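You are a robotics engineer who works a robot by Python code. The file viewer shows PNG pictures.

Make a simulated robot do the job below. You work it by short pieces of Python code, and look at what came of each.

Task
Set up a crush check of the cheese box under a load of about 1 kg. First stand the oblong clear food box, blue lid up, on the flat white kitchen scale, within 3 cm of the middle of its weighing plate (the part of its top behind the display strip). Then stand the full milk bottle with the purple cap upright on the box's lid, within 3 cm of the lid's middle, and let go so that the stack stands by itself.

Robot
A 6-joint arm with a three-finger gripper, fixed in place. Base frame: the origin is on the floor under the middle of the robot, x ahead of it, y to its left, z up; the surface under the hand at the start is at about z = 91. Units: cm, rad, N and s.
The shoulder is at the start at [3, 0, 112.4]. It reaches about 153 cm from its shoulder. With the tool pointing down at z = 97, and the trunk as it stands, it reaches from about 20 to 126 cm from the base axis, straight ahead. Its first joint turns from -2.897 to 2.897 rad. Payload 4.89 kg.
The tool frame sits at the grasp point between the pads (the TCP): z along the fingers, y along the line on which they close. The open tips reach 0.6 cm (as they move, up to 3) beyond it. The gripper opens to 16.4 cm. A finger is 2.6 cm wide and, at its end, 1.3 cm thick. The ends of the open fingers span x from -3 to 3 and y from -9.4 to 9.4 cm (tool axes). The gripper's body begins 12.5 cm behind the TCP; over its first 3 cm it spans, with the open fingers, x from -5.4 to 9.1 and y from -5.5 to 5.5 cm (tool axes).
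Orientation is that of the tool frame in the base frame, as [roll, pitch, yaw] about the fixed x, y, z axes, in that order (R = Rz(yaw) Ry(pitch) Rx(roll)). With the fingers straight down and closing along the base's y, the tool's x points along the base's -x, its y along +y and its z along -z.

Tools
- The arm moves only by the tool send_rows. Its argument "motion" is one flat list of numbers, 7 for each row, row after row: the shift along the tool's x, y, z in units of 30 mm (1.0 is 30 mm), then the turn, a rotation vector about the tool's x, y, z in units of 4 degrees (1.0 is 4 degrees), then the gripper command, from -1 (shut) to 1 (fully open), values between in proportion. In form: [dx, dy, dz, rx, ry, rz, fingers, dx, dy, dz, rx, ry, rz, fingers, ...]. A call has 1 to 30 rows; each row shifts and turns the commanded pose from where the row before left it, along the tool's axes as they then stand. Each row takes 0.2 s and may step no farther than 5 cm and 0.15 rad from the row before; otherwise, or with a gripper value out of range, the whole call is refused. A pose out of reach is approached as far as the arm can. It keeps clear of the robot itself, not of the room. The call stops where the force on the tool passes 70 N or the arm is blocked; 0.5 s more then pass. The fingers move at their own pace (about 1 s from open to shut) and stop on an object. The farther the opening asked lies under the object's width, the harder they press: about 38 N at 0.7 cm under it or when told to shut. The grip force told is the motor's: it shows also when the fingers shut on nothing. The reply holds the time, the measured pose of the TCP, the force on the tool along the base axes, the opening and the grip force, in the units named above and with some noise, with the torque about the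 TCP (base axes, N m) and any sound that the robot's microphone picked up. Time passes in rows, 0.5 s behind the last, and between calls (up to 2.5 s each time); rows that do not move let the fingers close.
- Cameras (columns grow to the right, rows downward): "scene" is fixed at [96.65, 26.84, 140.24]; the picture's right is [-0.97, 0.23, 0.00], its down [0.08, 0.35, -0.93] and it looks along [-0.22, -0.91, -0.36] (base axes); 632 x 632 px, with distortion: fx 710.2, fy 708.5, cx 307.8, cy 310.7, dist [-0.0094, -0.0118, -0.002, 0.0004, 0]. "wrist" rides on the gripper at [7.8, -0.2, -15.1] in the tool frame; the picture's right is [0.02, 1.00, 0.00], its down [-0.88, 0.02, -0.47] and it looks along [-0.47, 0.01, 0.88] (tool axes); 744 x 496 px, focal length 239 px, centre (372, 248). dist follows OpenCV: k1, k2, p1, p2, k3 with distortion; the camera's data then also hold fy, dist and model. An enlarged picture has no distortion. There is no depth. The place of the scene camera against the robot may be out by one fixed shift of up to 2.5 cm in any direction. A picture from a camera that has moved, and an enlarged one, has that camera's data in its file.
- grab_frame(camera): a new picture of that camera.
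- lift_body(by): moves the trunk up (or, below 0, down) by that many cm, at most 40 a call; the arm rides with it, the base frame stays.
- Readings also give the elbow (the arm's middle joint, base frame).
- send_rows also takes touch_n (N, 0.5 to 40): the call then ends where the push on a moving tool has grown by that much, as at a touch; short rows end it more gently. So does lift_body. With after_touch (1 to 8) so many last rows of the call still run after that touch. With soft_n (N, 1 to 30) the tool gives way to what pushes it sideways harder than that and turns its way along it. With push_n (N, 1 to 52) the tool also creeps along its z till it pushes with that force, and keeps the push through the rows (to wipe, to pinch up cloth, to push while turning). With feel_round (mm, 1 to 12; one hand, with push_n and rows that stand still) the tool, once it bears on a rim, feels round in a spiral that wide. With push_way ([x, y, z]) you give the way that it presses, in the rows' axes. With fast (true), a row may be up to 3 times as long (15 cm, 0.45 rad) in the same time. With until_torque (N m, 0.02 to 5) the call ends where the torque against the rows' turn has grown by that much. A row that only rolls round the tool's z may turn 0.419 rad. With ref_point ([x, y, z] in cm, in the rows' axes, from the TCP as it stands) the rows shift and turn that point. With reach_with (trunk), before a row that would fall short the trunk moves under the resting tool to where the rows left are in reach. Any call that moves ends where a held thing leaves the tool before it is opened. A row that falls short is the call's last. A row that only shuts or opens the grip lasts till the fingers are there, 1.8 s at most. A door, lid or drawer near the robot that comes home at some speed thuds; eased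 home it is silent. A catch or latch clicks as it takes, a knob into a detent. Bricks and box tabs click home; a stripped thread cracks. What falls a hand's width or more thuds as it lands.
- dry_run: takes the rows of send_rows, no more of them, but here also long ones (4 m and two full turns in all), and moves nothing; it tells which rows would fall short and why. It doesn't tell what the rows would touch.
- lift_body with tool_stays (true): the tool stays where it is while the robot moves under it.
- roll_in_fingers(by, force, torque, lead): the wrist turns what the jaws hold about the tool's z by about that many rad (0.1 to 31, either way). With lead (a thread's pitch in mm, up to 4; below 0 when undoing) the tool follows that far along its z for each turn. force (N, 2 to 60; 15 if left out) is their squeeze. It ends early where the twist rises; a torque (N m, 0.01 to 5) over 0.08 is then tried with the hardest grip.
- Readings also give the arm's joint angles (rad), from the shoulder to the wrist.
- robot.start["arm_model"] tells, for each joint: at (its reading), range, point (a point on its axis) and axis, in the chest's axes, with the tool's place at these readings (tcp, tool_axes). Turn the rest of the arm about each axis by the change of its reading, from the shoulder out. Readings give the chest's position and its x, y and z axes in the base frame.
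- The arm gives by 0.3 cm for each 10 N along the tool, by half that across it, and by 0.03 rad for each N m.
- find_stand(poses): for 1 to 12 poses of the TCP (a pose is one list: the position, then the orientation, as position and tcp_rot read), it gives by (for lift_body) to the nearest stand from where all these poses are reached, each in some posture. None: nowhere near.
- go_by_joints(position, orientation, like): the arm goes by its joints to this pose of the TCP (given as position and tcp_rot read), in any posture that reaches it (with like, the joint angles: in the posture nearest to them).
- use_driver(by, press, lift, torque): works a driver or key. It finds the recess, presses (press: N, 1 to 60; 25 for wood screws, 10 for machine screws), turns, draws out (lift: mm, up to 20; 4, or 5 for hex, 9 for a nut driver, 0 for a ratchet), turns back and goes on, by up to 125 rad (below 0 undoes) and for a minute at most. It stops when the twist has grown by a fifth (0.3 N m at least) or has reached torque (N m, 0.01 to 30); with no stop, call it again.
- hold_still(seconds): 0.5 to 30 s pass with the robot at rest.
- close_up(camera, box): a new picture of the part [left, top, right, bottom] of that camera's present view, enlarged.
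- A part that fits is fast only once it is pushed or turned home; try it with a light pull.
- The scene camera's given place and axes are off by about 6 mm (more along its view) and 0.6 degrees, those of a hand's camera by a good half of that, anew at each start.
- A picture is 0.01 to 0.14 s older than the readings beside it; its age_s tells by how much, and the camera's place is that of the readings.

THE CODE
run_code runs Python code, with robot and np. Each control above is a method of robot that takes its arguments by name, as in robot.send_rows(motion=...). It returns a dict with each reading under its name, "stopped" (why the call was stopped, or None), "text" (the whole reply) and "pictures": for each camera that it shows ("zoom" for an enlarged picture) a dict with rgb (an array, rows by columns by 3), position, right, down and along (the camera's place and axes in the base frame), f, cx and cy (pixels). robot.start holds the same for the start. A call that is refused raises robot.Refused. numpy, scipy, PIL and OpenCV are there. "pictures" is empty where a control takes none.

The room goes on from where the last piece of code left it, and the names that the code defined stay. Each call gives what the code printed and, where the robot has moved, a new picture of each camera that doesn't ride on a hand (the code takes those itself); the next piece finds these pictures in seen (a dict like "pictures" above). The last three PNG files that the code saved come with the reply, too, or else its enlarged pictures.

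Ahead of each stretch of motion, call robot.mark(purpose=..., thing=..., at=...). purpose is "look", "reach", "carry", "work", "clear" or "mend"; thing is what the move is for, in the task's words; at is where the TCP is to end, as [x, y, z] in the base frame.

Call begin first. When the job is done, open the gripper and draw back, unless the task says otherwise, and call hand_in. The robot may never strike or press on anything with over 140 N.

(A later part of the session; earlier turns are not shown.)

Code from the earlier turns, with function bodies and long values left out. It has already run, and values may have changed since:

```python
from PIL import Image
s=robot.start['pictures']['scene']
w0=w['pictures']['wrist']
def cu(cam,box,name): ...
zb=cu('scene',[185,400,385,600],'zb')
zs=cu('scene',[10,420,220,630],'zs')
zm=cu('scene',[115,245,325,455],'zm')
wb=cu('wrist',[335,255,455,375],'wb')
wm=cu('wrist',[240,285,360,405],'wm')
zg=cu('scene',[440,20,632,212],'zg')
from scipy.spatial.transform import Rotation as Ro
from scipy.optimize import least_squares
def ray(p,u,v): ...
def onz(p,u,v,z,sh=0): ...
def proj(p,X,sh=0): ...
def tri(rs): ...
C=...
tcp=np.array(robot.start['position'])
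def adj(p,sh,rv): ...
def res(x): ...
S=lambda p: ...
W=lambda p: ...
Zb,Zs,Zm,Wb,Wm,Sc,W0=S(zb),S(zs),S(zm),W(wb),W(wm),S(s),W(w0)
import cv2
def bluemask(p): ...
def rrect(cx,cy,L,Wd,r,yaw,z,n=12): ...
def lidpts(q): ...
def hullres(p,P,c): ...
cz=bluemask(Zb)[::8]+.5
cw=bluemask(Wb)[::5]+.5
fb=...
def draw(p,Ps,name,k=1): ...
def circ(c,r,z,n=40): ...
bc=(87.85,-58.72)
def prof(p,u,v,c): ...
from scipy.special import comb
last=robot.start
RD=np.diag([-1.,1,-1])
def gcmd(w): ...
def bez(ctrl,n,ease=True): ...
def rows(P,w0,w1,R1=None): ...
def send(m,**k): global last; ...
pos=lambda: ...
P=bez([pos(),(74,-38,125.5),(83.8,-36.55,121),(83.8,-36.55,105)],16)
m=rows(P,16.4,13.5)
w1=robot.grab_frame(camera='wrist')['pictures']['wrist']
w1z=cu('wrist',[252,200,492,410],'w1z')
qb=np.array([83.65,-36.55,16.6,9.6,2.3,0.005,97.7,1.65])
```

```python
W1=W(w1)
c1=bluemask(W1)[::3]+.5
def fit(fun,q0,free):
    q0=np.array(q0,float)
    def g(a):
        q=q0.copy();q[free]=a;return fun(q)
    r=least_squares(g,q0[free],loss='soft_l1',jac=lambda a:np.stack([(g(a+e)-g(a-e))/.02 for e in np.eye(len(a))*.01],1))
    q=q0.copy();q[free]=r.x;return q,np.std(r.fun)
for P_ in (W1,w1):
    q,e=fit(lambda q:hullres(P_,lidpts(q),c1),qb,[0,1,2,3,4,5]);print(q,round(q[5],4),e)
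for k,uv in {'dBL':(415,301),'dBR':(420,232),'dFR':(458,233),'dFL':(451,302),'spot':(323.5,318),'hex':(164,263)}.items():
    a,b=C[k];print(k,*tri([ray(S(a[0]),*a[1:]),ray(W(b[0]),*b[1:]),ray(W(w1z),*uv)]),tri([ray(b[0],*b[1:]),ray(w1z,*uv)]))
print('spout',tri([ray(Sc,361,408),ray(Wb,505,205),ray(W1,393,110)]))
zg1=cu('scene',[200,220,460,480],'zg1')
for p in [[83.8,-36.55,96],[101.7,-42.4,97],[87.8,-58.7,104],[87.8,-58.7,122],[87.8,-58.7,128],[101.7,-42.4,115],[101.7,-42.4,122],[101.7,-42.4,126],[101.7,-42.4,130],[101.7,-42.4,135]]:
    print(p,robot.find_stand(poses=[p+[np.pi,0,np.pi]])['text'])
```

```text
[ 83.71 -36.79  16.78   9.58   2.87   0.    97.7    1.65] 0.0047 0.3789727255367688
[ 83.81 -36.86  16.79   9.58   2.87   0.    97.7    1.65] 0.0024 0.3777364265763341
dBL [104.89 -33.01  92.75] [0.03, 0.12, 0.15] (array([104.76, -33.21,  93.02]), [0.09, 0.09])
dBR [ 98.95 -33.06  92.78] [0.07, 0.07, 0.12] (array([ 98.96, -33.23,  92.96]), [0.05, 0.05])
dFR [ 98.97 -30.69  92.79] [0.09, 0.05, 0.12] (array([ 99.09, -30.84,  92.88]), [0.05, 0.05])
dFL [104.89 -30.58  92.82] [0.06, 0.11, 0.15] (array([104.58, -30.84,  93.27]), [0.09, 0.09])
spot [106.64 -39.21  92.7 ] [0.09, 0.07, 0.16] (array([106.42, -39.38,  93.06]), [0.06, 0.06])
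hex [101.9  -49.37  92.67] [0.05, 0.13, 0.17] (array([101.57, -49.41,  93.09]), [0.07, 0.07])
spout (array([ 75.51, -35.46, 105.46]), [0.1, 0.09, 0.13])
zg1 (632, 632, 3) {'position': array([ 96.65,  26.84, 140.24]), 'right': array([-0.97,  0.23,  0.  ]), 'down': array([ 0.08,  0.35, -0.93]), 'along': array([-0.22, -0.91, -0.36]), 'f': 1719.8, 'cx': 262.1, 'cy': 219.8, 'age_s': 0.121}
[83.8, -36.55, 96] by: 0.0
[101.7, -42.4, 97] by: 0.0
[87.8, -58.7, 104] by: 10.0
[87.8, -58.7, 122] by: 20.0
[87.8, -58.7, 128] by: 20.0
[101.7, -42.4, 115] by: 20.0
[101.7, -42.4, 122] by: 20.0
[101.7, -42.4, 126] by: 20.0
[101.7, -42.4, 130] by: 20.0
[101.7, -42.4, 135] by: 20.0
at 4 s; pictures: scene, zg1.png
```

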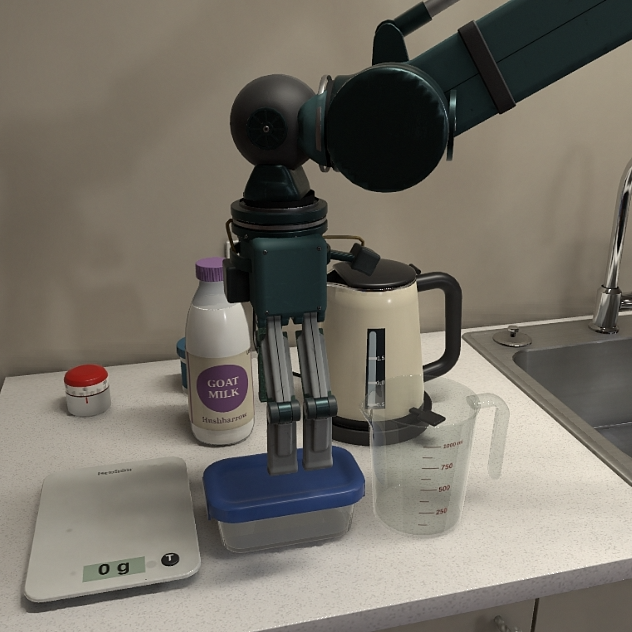

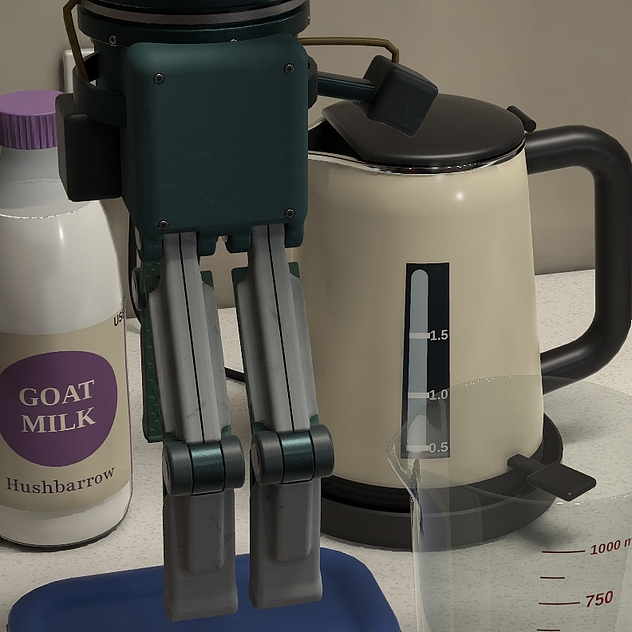

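```python
robot.mark(purpose='reach',thing='oblong clear food box',at=[83.75,-36.7,96.2])
P=bez([pos(),(83.75,-36.7,96.2)],7)
send(rows(P,13.5,11.6,RD)+[0,0,0,0,0,0,gcmd(9.05)]*3)
zb2=cu('scene',[185,380,395,590],'zb2')
w2=robot.grab_frame(camera='wrist')['pictures']['wrist']
Image.fromarray(w2['rgb']).resize((1488,992),Image.LANCZOS).save('w2.png')
```

```text
t: 7.1
position: [83.77, -36.48, 96.27]
tcp_rot: [-3.132, -0.004, -3.137]
ft_force: [-1.1, 0.3, 0.2]
mean force: [-0.21, 0.19, -0.01]
torque: [-0.02, 0.0, -0.03]
width: 9.63
gripper_force: 22.7
joint angles: [0.422, 0.644, 0.0, 2.238, -0.009, 1.571, -0.428]
elbow: [35.55, -14.55, 159.8]
joints allow a turn about the tool's z of: [3.316, -2.443]
trunk travel left (down, up): [-17.1, 21.9]
chest position: [-0.07, 0.05, 112.46]
chest axes: [[1.0, 0.0, 0.0], [0.0, 1.0, 0.0], [0.0, 0.0, 1.0]]
zb2 (632, 632, 3) {'position': array([ 96.65,  26.84, 140.24]), 'right': array([-0.97,  0.23,  0.  ]), 'down': array([ 0.08,  0.35, -0.93]), 'along': array([-0.22, -0.91, -0.36]), 'f': 2118.9, 'cx': 369.5, 'cy': -207.6, 'age_s': 0.131}
at 7 s; pictures: scene, zb2.png, w2.png
```

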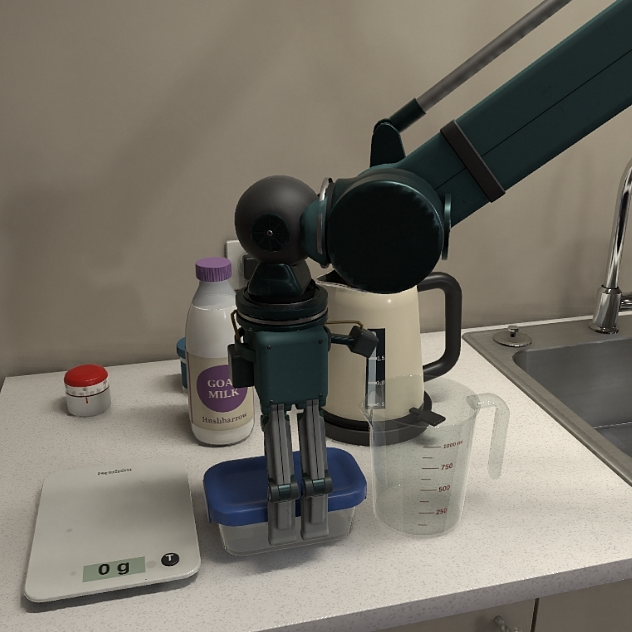

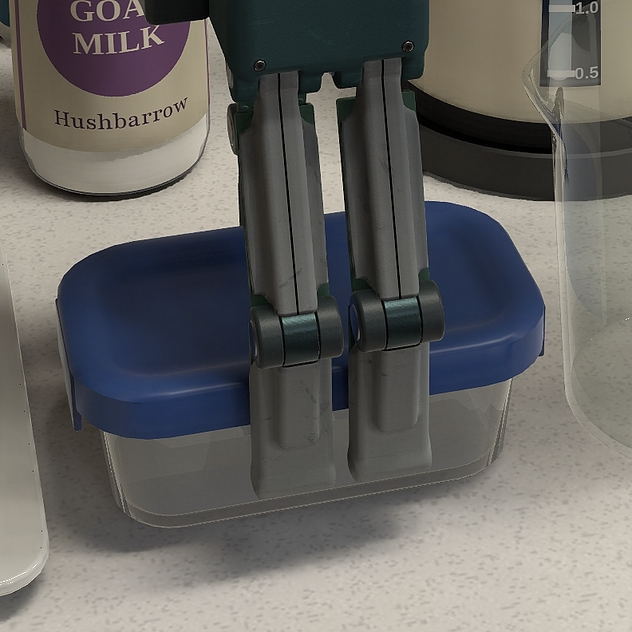

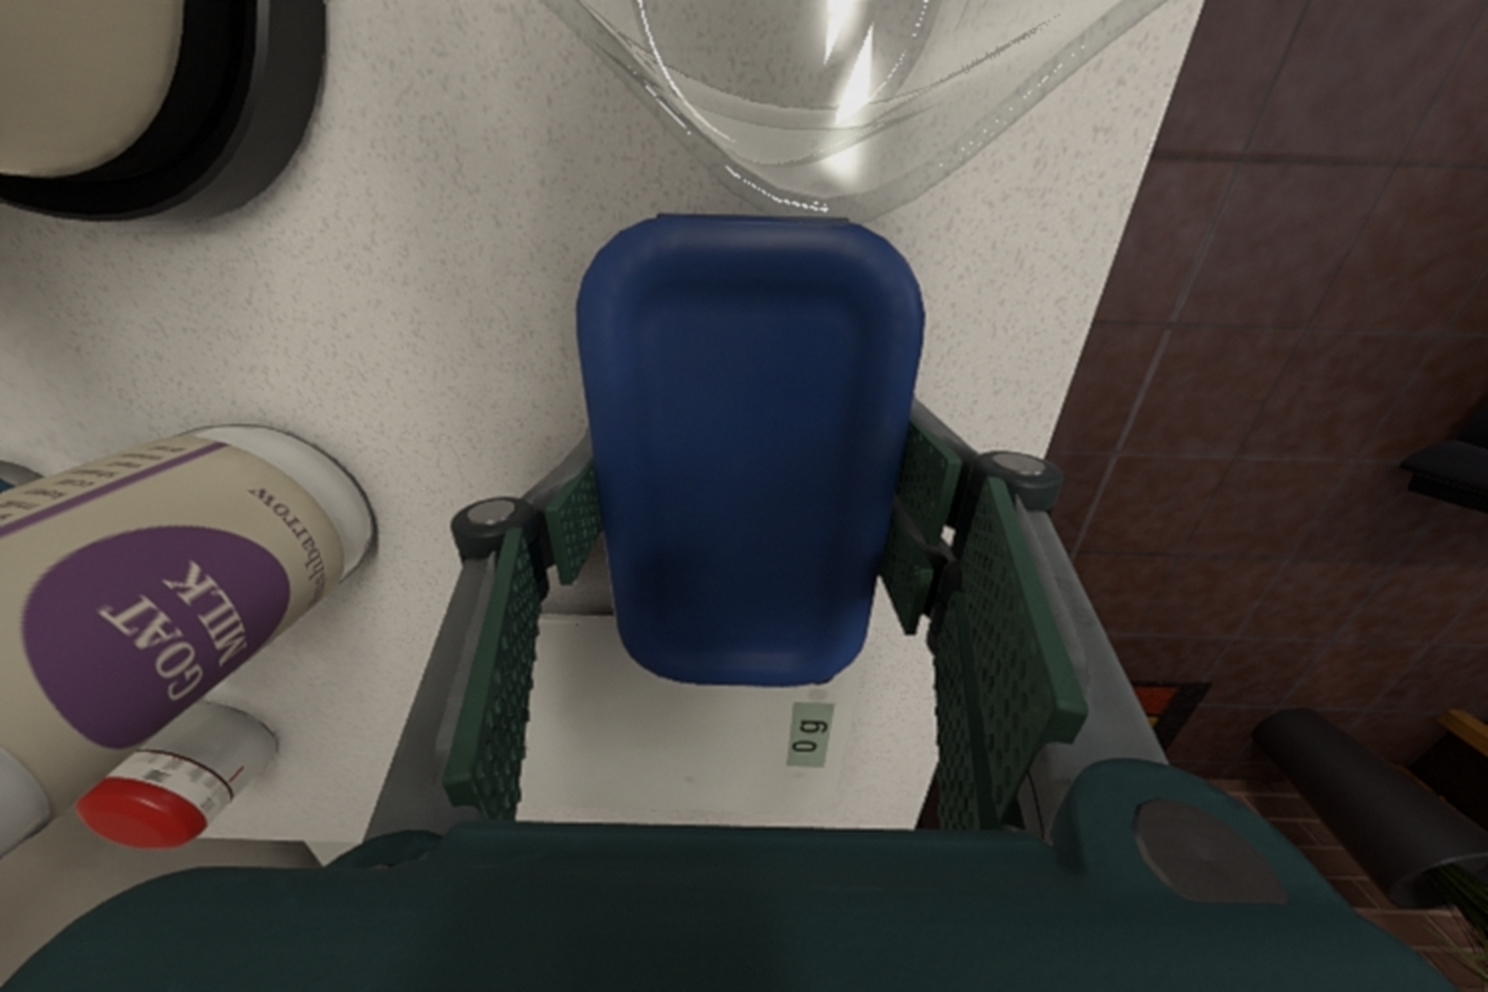

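```python
robot.mark(purpose='carry',thing='oblong clear food box',at=[101.75,-42.4,98.1])
p0=pos()
P=bez([p0,p0+(0.1,0,4.5),p0+(2,-1,5.5),(101.75,-42.4,102),(101.75,-42.4,99.0)],14)
print(P-p0)
send(rows(P,9.05,9.05))
zs2=cu('scene',[10,400,230,620],'zs2')
w3=robot.grab_frame(camera='wrist')['pictures']['wrist']
Image.fromarray(w3['rgb']).resize((1488,992),Image.LANCZOS).save('w3.png')
```

```text
[[ 0.    0.    0.  ]
 [ 0.01 -0.    0.28]
 [ 0.09 -0.03  1.09]
 [ 0.49 -0.18  2.34]
 [ 1.67 -0.62  3.54]
 [ 3.52 -1.26  4.3 ]
 [ 5.7  -2.    4.71]
 [ 8.04 -2.77  4.9 ]
 [10.39 -3.53  4.91]
 [12.62 -4.24  4.78]
 [14.61 -4.87  4.51]
 [16.24 -5.38  4.11]
 [17.4  -5.74  3.59]
 [17.93 -5.9   3.  ]
 [17.98 -5.92  2.73]]
t: 10.3
position: [101.67, -42.77, 98.93]
tcp_rot: [-3.134, -0.004, -3.137]
ft_force: [0.0, 0.2, -1.3]
torque: [-0.02, -0.01, -0.02]
width: 9.63
gripper_force: 22.7
joint angles: [0.407, 0.908, 0.0, 1.95, -0.009, 1.571, -0.412]
elbow: [46.18, -18.45, 148.74]
joints allow a turn about the tool's z of: [3.316, -2.443]
trunk travel left (down, up): [-17.1, 21.9]
chest position: [-0.07, 0.05, 112.46]
chest axes: [[1.0, 0.0, 0.0], [0.0, 1.0, 0.0], [0.0, 0.0, 1.0]]
zs2 (632, 632, 3) {'position': array([ 96.65,  26.84, 140.24]), 'right': array([-0.97,  0.23,  0.  ]), 'down': array([ 0.08,  0.35, -0.93]), 'along': array([-0.22, -0.91, -0.36]), 'f': 2011.5, 'cx': 851.1, 'cy': -254.0, 'age_s': 0.107}
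at 10 s; pictures: scene, zs2.png, w3.png
```

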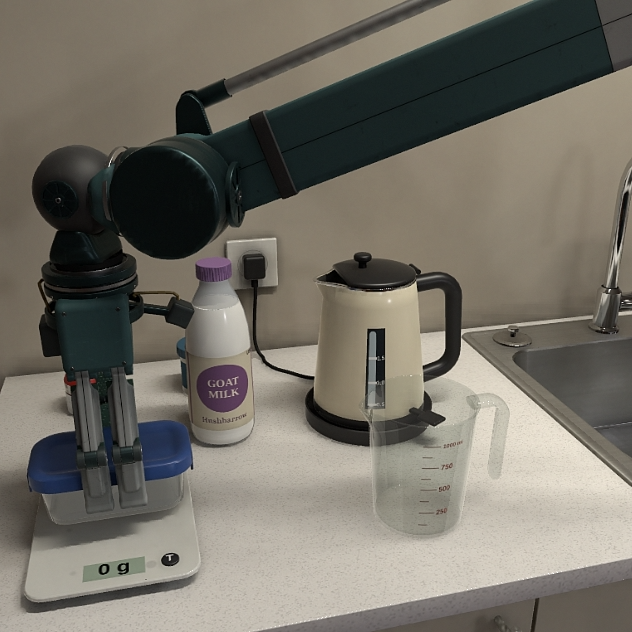

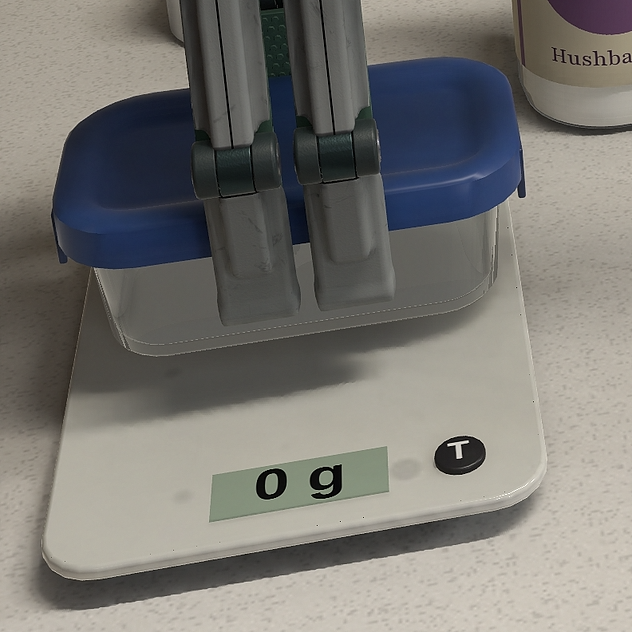

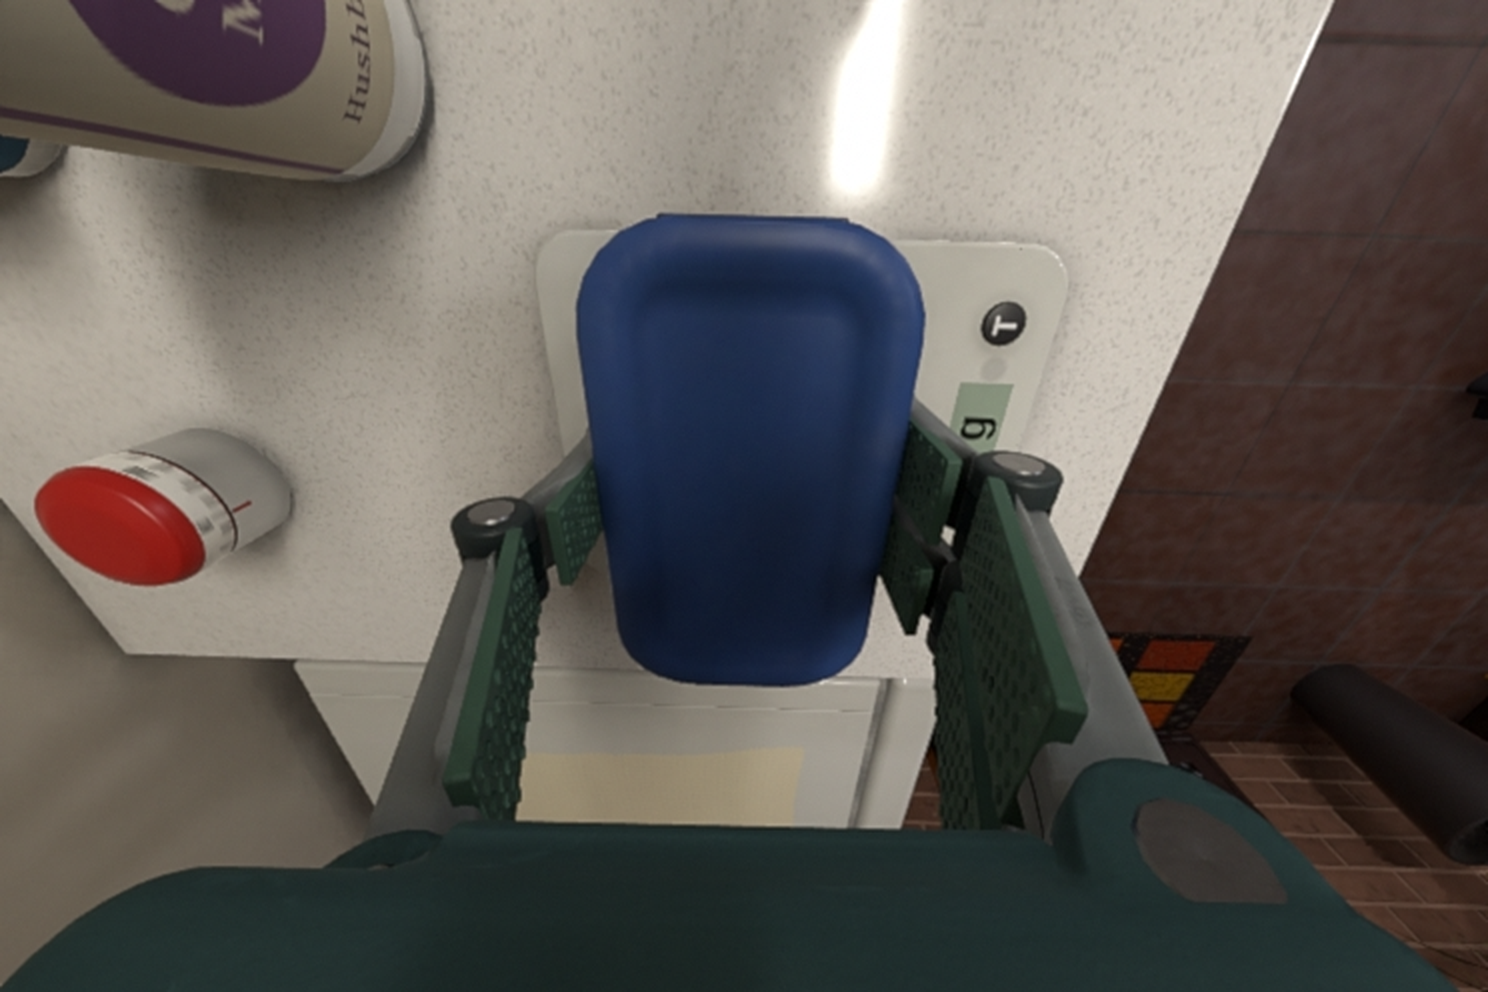

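```python
robot.mark(purpose='carry',thing='oblong clear food box',at=[101.7,-42.7,98.0])
send([0,0,0.15/3,0,0,0,gcmd(9.05)]*10,touch_n=2.5)
zs3=cu('scene',[10,400,230,620],'zs3')
```

```text
t: 12.6
position: [101.5, -42.6, 98.11]
tcp_rot: [-3.132, -0.004, -3.137]
ft_force: [0.9, 0.4, -0.7]
torque: [-0.06, -0.01, 0.0]
width: 9.63
gripper_force: 22.6
joint angles: [0.407, 0.913, 0.0, 1.962, -0.009, 1.571, -0.412]
elbow: [46.34, -18.38, 148.57]
joints allow a turn about the tool's z of: [3.316, -2.443]
trunk travel left (down, up): [-17.1, 21.9]
chest position: [-0.07, 0.05, 112.46]
chest axes: [[1.0, 0.0, 0.0], [0.0, 1.0, 0.0], [0.0, 0.0, 1.0]]
stopped in row 8: the force on the tool changed by as much as was asked; the commanded pose now lies on the row's line, as far along as the tool got
zs3 (632, 632, 3) {'position': array([ 96.65,  26.84, 140.24]), 'right': array([-0.97,  0.23,  0.  ]), 'down': array([ 0.08,  0.35, -0.93]), 'along': array([-0.22, -0.91, -0.36]), 'f': 2011.5, 'cx': 851.1, 'cy': -254.0, 'age_s': 0.134}
at 13 s; pictures: scene, zs3.png
```

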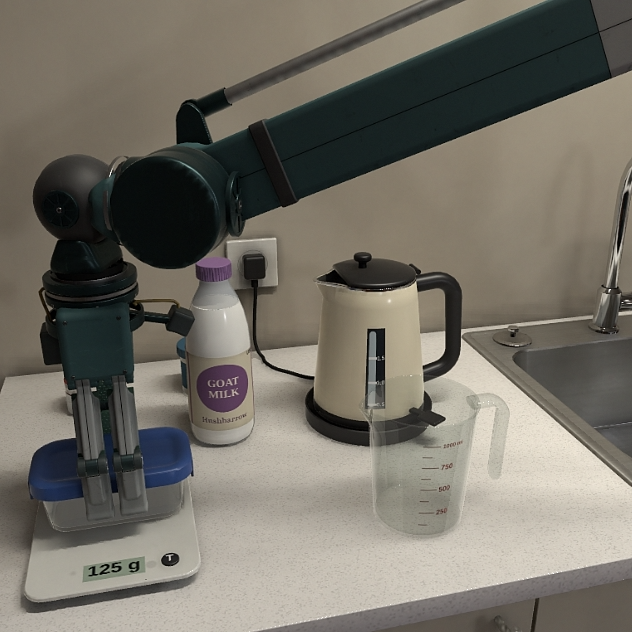

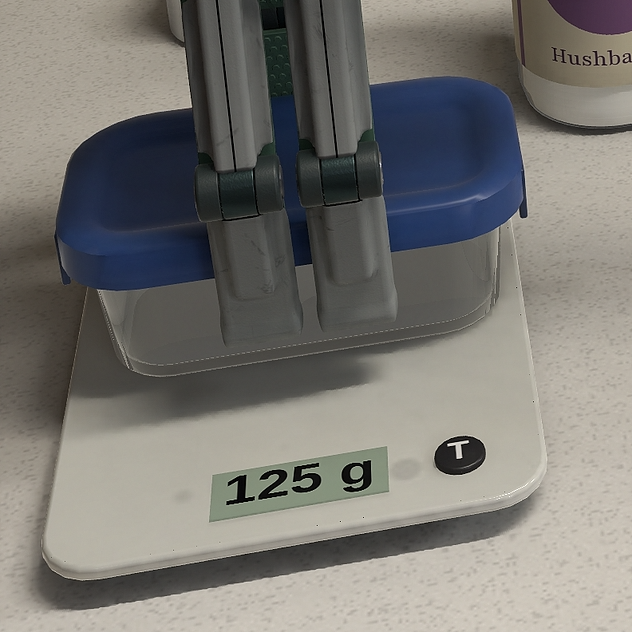

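```python
def onax(p,u,v,ax,val):
    o,d=ray(p,u,v);return o+d*(val-o[ax])/d[ax]
print('tips at 9.6',[onax(S(zb2),*uv,1,-36.48+5.9)-(83.77,-36.48,96.27) for uv in [(257,498),(428,478)]])
print('open finger',[onax(S(zg),*uv,0,tcp[0]+3)-tcp for uv in [(320,210),(311,163),(395,392),(368,400),(342,608)]])
robot.mark(purpose='clear',thing='oblong clear food box',at=[101.5,-42.6,118.1])
send([0,0,0,0,0,0,gcmd(12.5)])
last=robot.lift_body(by=20);print(last['text'])
zs4=cu('scene',[10,400,230,620],'zs4')
w4=robot.grab_frame(camera='wrist')['pictures']['wrist']
Image.fromarray(w4['rgb']).resize((1488,992),Image.LANCZOS).save('w4.png')
```

```text
tips at 9.6 [array([ 2.67,  5.9 , -2.71]), array([-3.33,  5.9 , -3.04])]
open finger [array([ 3.  ,  4.51, 11.42]), array([ 3.  ,  3.67, 12.79]), array([3.  , 9.87, 6.48]), array([3.  , 8.48, 6.06]), array([ 3.  ,  8.45, -0.44])]
t: 13.5
position: [101.5, -42.61, 98.11]
tcp_rot: [-3.132, -0.004, -3.137]
ft_force: [0.7, 0.2, -0.1]
mean force: [0.16, -0.01, -0.2]
torque: [-0.03, -0.01, 0.04]
width: 12.48
gripper_force: 0.1
joint angles: [0.407, 0.913, 0.0, 1.962, -0.009, 1.571, -0.412]
elbow: [46.34, -18.38, 148.57]
joints allow a turn about the tool's z of: [3.316, -2.443]
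trunk travel left (down, up): [-17.1, 21.9]
chest position: [-0.07, 0.05, 112.46]
chest axes: [[1.0, 0.0, 0.0], [0.0, 1.0, 0.0], [0.0, 0.0, 1.0]]
t: 16.5
position: [101.67, -42.64, 117.99]
tcp_rot: [-3.134, -0.004, -3.137]
ft_force: [-0.5, 0.0, 0.2]
torque: [-0.02, 0.0, -0.03]
width: 12.48
gripper_force: 0.0
joint angles: [0.407, 0.915, 0.0, 1.963, -0.009, 1.573, -0.412]
elbow: [46.22, -18.36, 168.33]
trunk travel left (down, up): [-37.1, 1.9]
chest position: [0.06, -0.04, 132.4]
chest axes: [[1.0, 0.0, 0.0001], [0.0, 1.0, 0.0], [-0.0001, 0.0, 1.0]]
zs4 (632, 632, 3) {'position': array([ 96.65,  26.84, 140.24]), 'right': array([-0.97,  0.23,  0.  ]), 'down': array([ 0.08,  0.35, -0.93]), 'along': array([-0.22, -0.91, -0.36]), 'f': 2011.5, 'cx': 851.1, 'cy': -254.0, 'age_s': 0.11}
at 16 s; pictures: scene, zs4.png, w4.png
```

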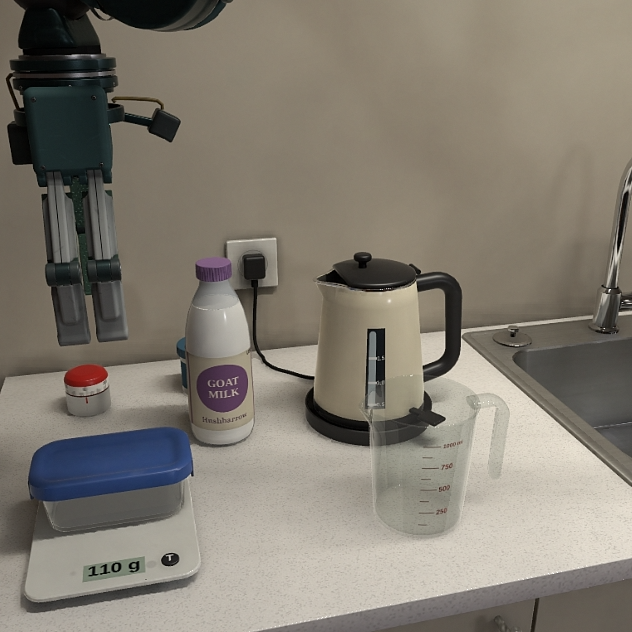

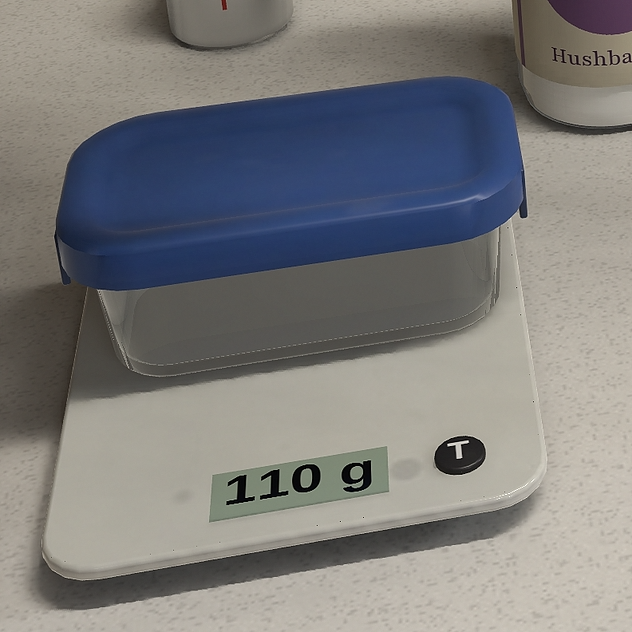

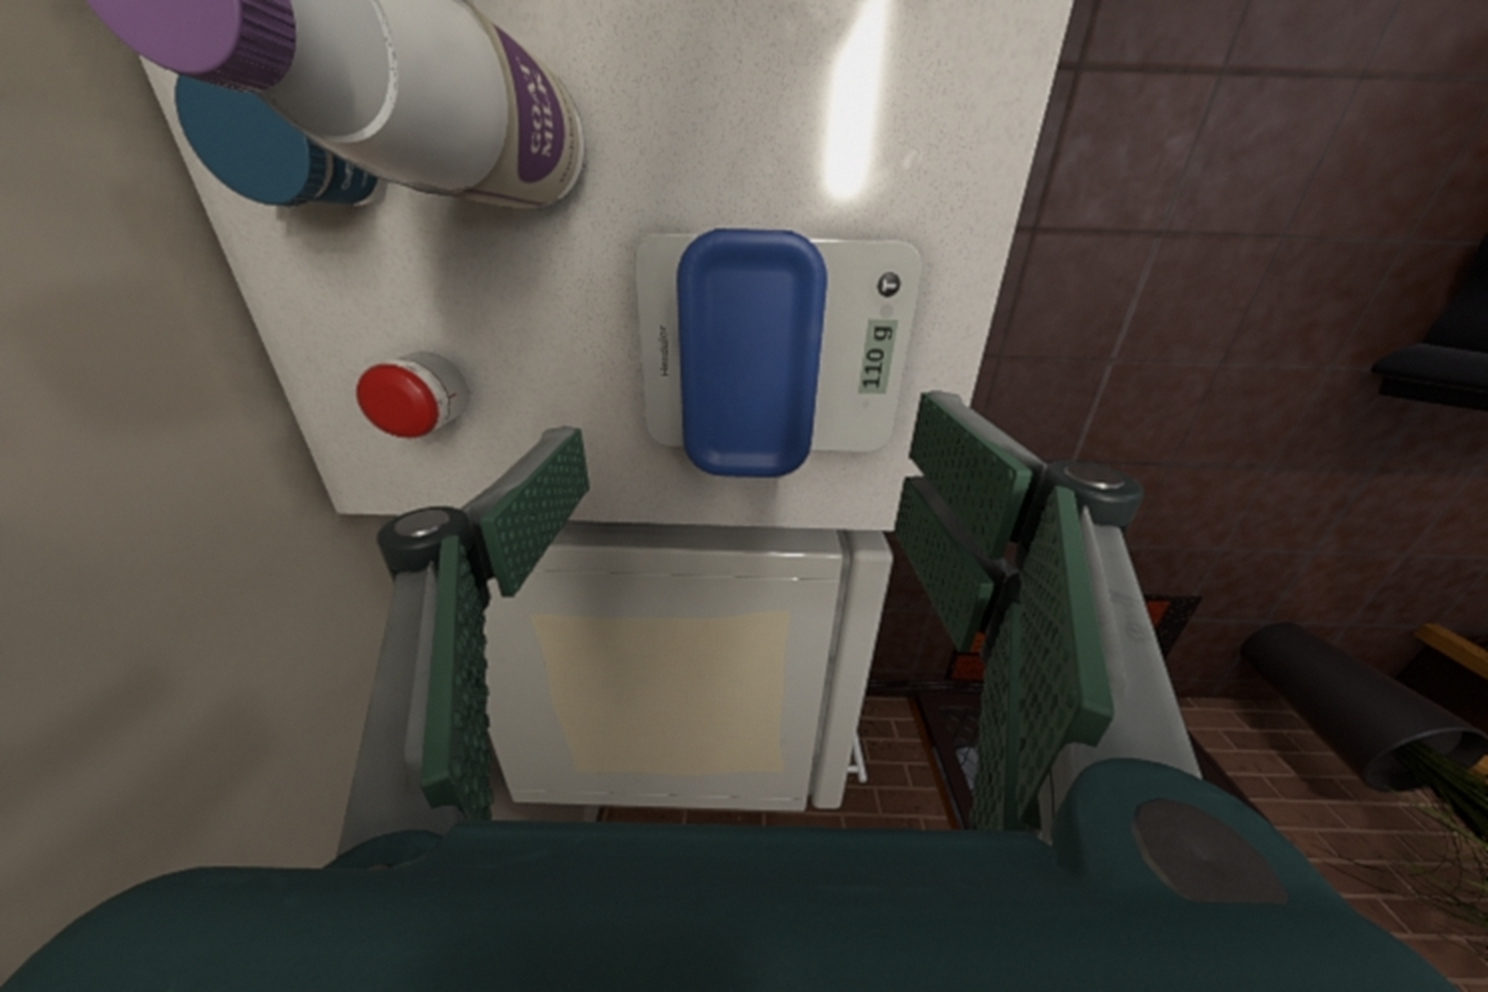

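```python
W4=W(w4)
def bluemask2(p,box):
    q=dict(p);a=np.zeros_like(p['rgb']);l,t,r,b=box;a[t:b,l:r]=p['rgb'][t:b,l:r];q['rgb']=a;return bluemask(q)
c4=bluemask2(w4,(320,100,440,250))[::2]+.5
qb2=np.array([101.6,-42.6,16.78,9.6,2.87,0.005,99.55,1.65])
for P_ in (W4,w4):
    q,e=fit(lambda q:hullres(P_,lidpts(q),c4),qb2,[0,1,5,6]);print('box',q,round(q[5],4),e)
    print('scale',[onz(P_,u/2,v/2,92.75)[:2] for u,v in [(670,234),(860,239),(637,270),(645,410),(675,447),(850,451),(920,275),(897,420),(864,355)]])
q,e=fit(lambda q:hullres(S(zs4),lidpts(q),bluemask(zs4)[::8]+.5),qb2,[0,1,5]);print('box scene',q,e)
print('teal jar top',tri([ray(Wm,220,160),ray(W4,121,66)]))
P=bez([pos(),(97,-55,120.5),(90,-58.8,121),(87.8,-58.8,118)],12)
print(P)
m=rows(P,12.5,12.5)
print(robot.dry_run(motion=m+[0,0,13.5/3,0,0,0,0])['text'])
robot.mark(purpose='reach',thing='milk bottle with the purple cap',at=[87.8,-58.8,104.5])
send(m)
w5=robot.grab_frame(camera='wrist')['pictures']['wrist']
w5z=cu('wrist',[252,160,492,400],'w5z')
zm5=cu('scene',[100,170,380,450],'zm5')
Image.fromarray(w5['rgb']).resize((1488,992),Image.LANCZOS).save('w5.png')
```

```text
box [101.71 -42.42  16.78   9.6    2.87   0.    99.18   1.65] 0.0046 0.38488521577642054
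scale [array([ 93.54, -48.62]), array([ 93.46, -34.51]), array([ 96.04, -51.25]), array([107.13, -51.4 ]), array([110.53, -48.91]), array([110.4, -33. ]), array([ 95.75, -29.58]), array([107.34, -29.27]), array([101.85, -32.98])]
box [101.81 -42.47  16.78   9.6    2.87   0.    99.18   1.65] 0.0024 0.3853977502680553
scale [array([ 93.64, -48.65]), array([ 93.59, -34.55]), array([ 96.12, -51.29]), array([107.22, -51.46]), array([110.62, -48.98]), array([110.54, -33.07]), array([ 95.89, -29.62]), array([107.48, -29.33]), array([101.99, -33.04])]
box scene [101.47 -42.01  16.78   9.6    2.87   0.02  99.55   1.65] 1.9919884513055672
teal jar top (array([ 88.99, -72.55,  98.32]), [0.27, 0.27])
[[101.67 -42.64 117.99]
 [101.53 -43.   118.06]
 [101.12 -44.04 118.27]
 [100.4  -45.67 118.6 ]
 [ 99.37 -47.76 119.  ]
 [ 98.01 -50.12 119.43]
 [ 96.34 -52.52 119.8 ]
 [ 94.41 -54.75 120.03]
 [ 92.38 -56.6  120.02]
 [ 90.44 -57.9  119.68]
 [ 88.91 -58.59 119.01]
 [ 88.05 -58.79 118.3 ]
 [ 87.8  -58.8  118.  ]]
every row is in reach
t: 19.2
position: [87.79, -58.9, 117.99]
tcp_rot: [-3.134, -0.002, -3.137]
ft_force: [0.3, -0.2, 0.2]
torque: [-0.03, 0.03, 0.03]
width: 12.48
gripper_force: 0.1
joint angles: [0.606, 0.84, 0.0, 2.032, -0.009, 1.569, -0.611]
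elbow: [39.16, -25.2, 172.01]
joints allow a turn about the tool's z of: [3.491, -2.269]
trunk travel left (down, up): [-37.1, 1.9]
chest position: [0.06, -0.05, 132.41]
chest axes: [[1.0, -0.0001, 0.0001], [0.0001, 1.0, 0.0], [-0.0001, 0.0, 1.0]]
w5z (496, 744, 3) {'position': array([ 79.95, -59.04, 133.24]), 'right': array([-0.03,  1.  , -0.01]), 'down': array([0.88, 0.03, 0.47]), 'along': array([ 0.47,  0.  , -0.88]), 'f': 494.7, 'cx': 372.0, 'cy': 181.9, 'age_s': 0.14}
zm5 (632, 632, 3) {'position': array([ 96.65,  26.84, 140.24]), 'right': array([-0.97,  0.23,  0.  ]), 'down': array([ 0.08,  0.35, -0.93]), 'along': array([-0.22, -0.91, -0.36]), 'f': 1596.7, 'cx': 468.9, 'cy': 316.9, 'age_s': 0.13}
at 19 s; pictures: scene, w5z.png, zm5.png, w5.png
```

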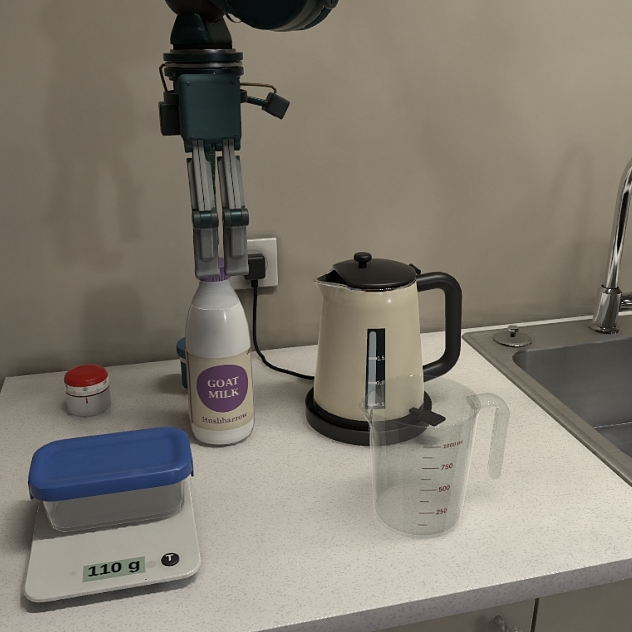

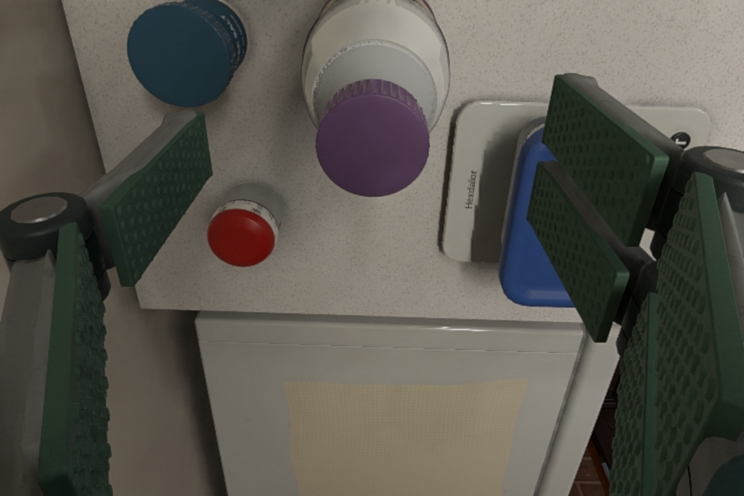

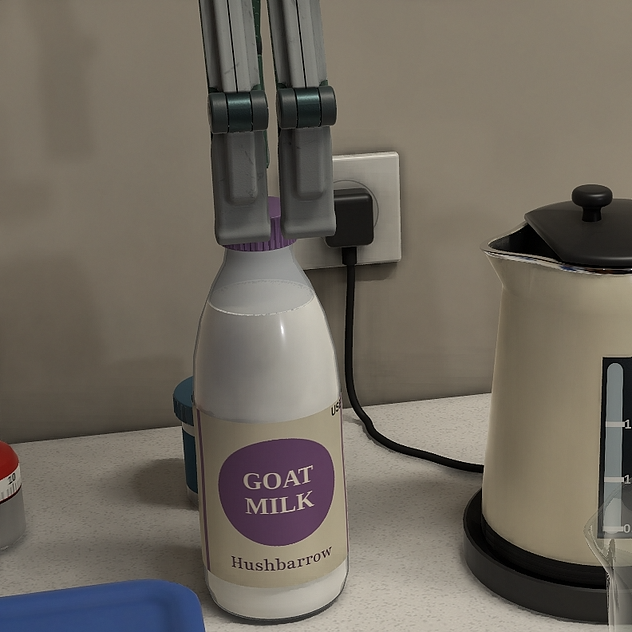

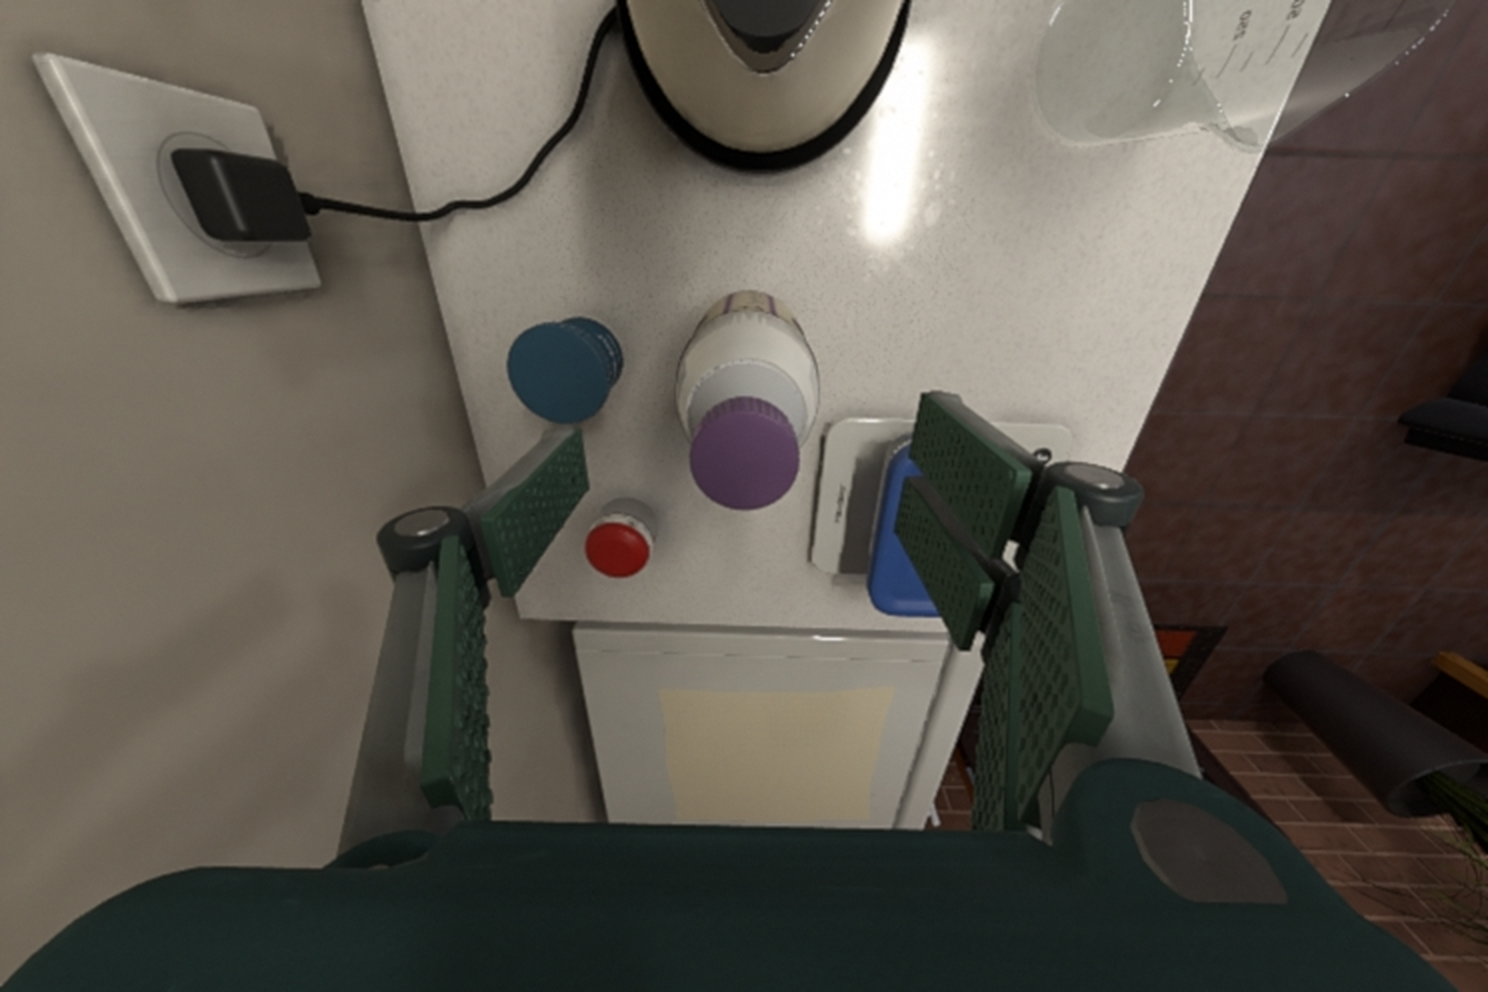

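```python
for P_ in (W(w5z),w5z):
    print([onz(P_,*uv,115.27) for uv in [(316.5,146),(429,146),(372,196),(373,95)]])
print(tri([ray(Zm,296,51),ray(Wm,372,442),ray(W(w5z),372.7,148)]))
# proximal pad line of the single finger (edge nearest the camera), as held at 9.6 cm
t2=np.array((83.77,-36.48,96.27))
print('single, near edge',[onax(W(w2),u/2,v/2,0,t2[0]-1.3)-t2 for u,v in [(527,533),(468,783),(557,510)]])
print('double, near edge',[onax(W(w2),u/2,v/2,0,t2[0]-3.0)-t2 for u,v in [(987,482),(1058,710),(947,462)]])
t5=pos()
print('tips',[onax(W(w5),u/2,v/2,1,t5[1]+y)-t5 for u,v,y in [(581,431,-6.24),(589,489,-6.24),(922,397,6.24),(894,530,6.24)]])
```

```text
[array([ 87.89, -61.13, 115.27]), array([ 87.75, -56.67, 115.27]), array([ 90.1 , -58.86, 115.27]), array([ 85.73, -58.95, 115.27])]
[array([ 87.98, -61.19, 115.27]), array([ 87.85, -56.74, 115.27]), array([ 90.19, -58.93, 115.27]), array([ 85.82, -59.01, 115.27])]
(array([ 87.88, -58.81, 115.25]), [0.05, 0.08, 0.09])
single, near edge [array([-1.3 , -5.5 ,  5.05]), array([-1.3 , -3.74, 11.32]), array([-1.3 , -5.16,  3.85])]
double, near edge [array([-3.  ,  5.77,  4.85]), array([-3.  ,  3.81, 11.27]), array([-3.  ,  5.23,  3.7 ])]
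tips [array([-1.4 , -6.24, -1.87]), array([ 1.07, -6.24, -1.86]), array([-3.2 ,  6.24, -1.52]), array([ 2.42,  6.24, -1.57])]
at 19 s; pictures: none, as the robot has not moved
```

```python
robot.mark(purpose='reach',thing='milk bottle with the purple cap',at=[87.87,-58.87,104.2])
P=bez([pos(),(87.95,-58.9,104.2)],9)
send(rows(P,12.5,11.0)+[0,0,0,0,0,0,gcmd(7.4)]*2)
pg=pos()
zm6=cu('scene',[100,190,380,470],'zm6')
w6=robot.grab_frame(camera='wrist')['pictures']['wrist']
Image.fromarray(w6['rgb']).resize((1488,992),Image.LANCZOS).save('w6.png')
```

```text
t: 22.9
position: [87.93, -58.82, 104.25]
tcp_rot: [-3.136, 0.001, -3.133]
ft_force: [-0.3, 0.7, 1.0]
mean force: [-0.32, -0.19, 0.41]
torque: [0.0, 0.0, 0.0]
width: 7.96
gripper_force: 27.8
joint angles: [0.606, 0.967, 0.0, 2.197, -0.003, 1.566, -0.611]
elbow: [43.02, -27.81, 166.27]
joints allow a turn about the tool's z of: [3.491, -2.269]
trunk travel left (down, up): [-37.1, 1.9]
chest position: [0.07, -0.05, 132.41]
chest axes: [[1.0, 0.0, 0.0], [0.0, 1.0, 0.0], [0.0, 0.0, 1.0]]
zm6 (632, 632, 3) {'position': array([ 96.65,  26.84, 140.24]), 'right': array([-0.97,  0.23,  0.  ]), 'down': array([ 0.08,  0.35, -0.93]), 'along': array([-0.22, -0.91, -0.36]), 'f': 1596.2, 'cx': 468.9, 'cy': 271.7, 'age_s': 0.129}
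at 23 s; pictures: scene, zm6.png, w6.png
```

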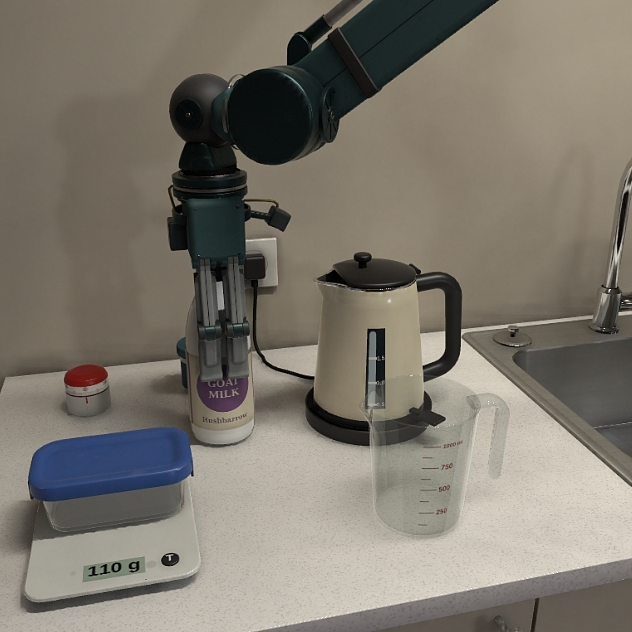

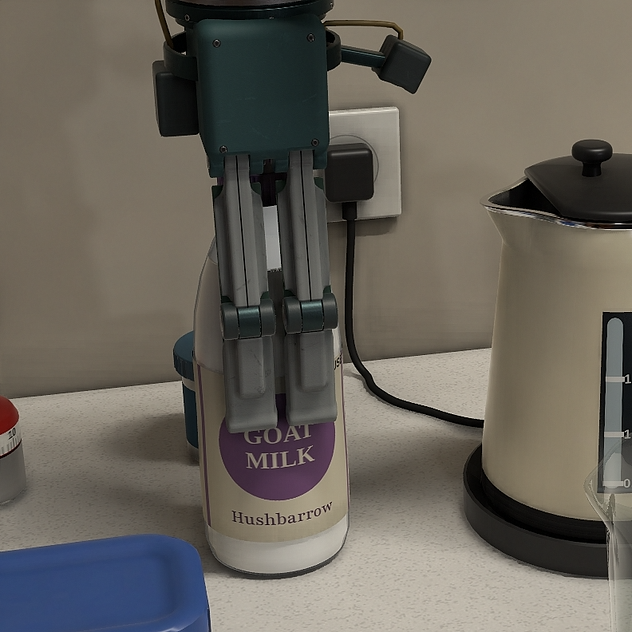

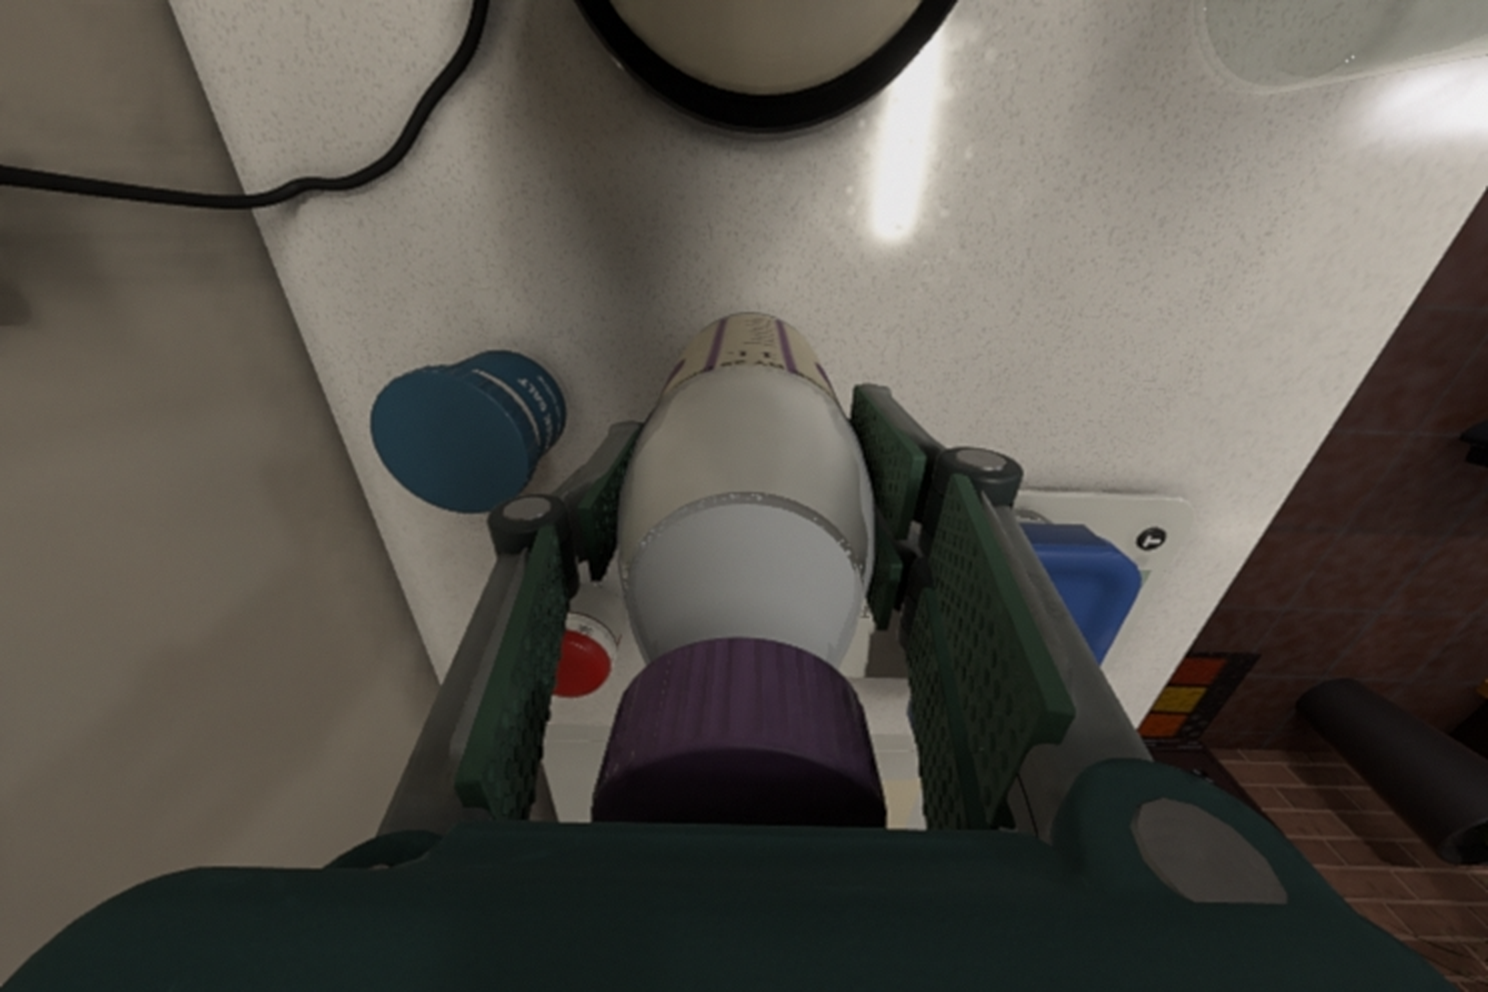

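```python
robot.mark(purpose='carry',thing='milk bottle with the purple cap',at=[101.65,-42.45,112.7])
P=bez([pg,pg+(0,0,7),pg+(1.2,1.5,10.7)],10)
send(rows(P,6.8,6.8))
zm7=cu('scene',[10,200,330,520],'zm7')
w7=robot.grab_frame(camera='wrist')['pictures']['wrist']
Image.fromarray(w7['rgb']).resize((1488,992),Image.LANCZOS).save('w7.png')
```

```text
t: 24.9
position: [88.86, -57.49, 113.97]
tcp_rot: [-3.136, -0.002, -3.136]
ft_force: [-0.7, 0.6, 0.3]
torque: [-0.01, 0.0, 0.02]
width: 6.77
gripper_force: 0.0
joint angles: [0.588, 0.878, 0.0, 2.079, -0.005, 1.569, -0.595]
elbow: [40.9, -25.45, 170.34]
joints allow a turn about the tool's z of: [3.491, -2.269]
trunk travel left (down, up): [-37.1, 1.9]
chest position: [0.06, -0.05, 132.41]
chest axes: [[1.0, -0.0001, 0.0001], [0.0001, 1.0, 0.0], [-0.0001, 0.0, 1.0]]
stopped in row 9: the held thing left the tool; the commanded pose is now the measured one
zm7 (632, 632, 3) {'position': array([ 96.65,  26.84, 140.24]), 'right': array([-0.97,  0.23,  0.  ]), 'down': array([ 0.08,  0.35, -0.93]), 'along': array([-0.22, -0.91, -0.36]), 'f': 1393.4, 'cx': 587.8, 'cy': 217.6, 'age_s': 0.136}
at 25 s; pictures: scene, zm7.png, w7.png
```

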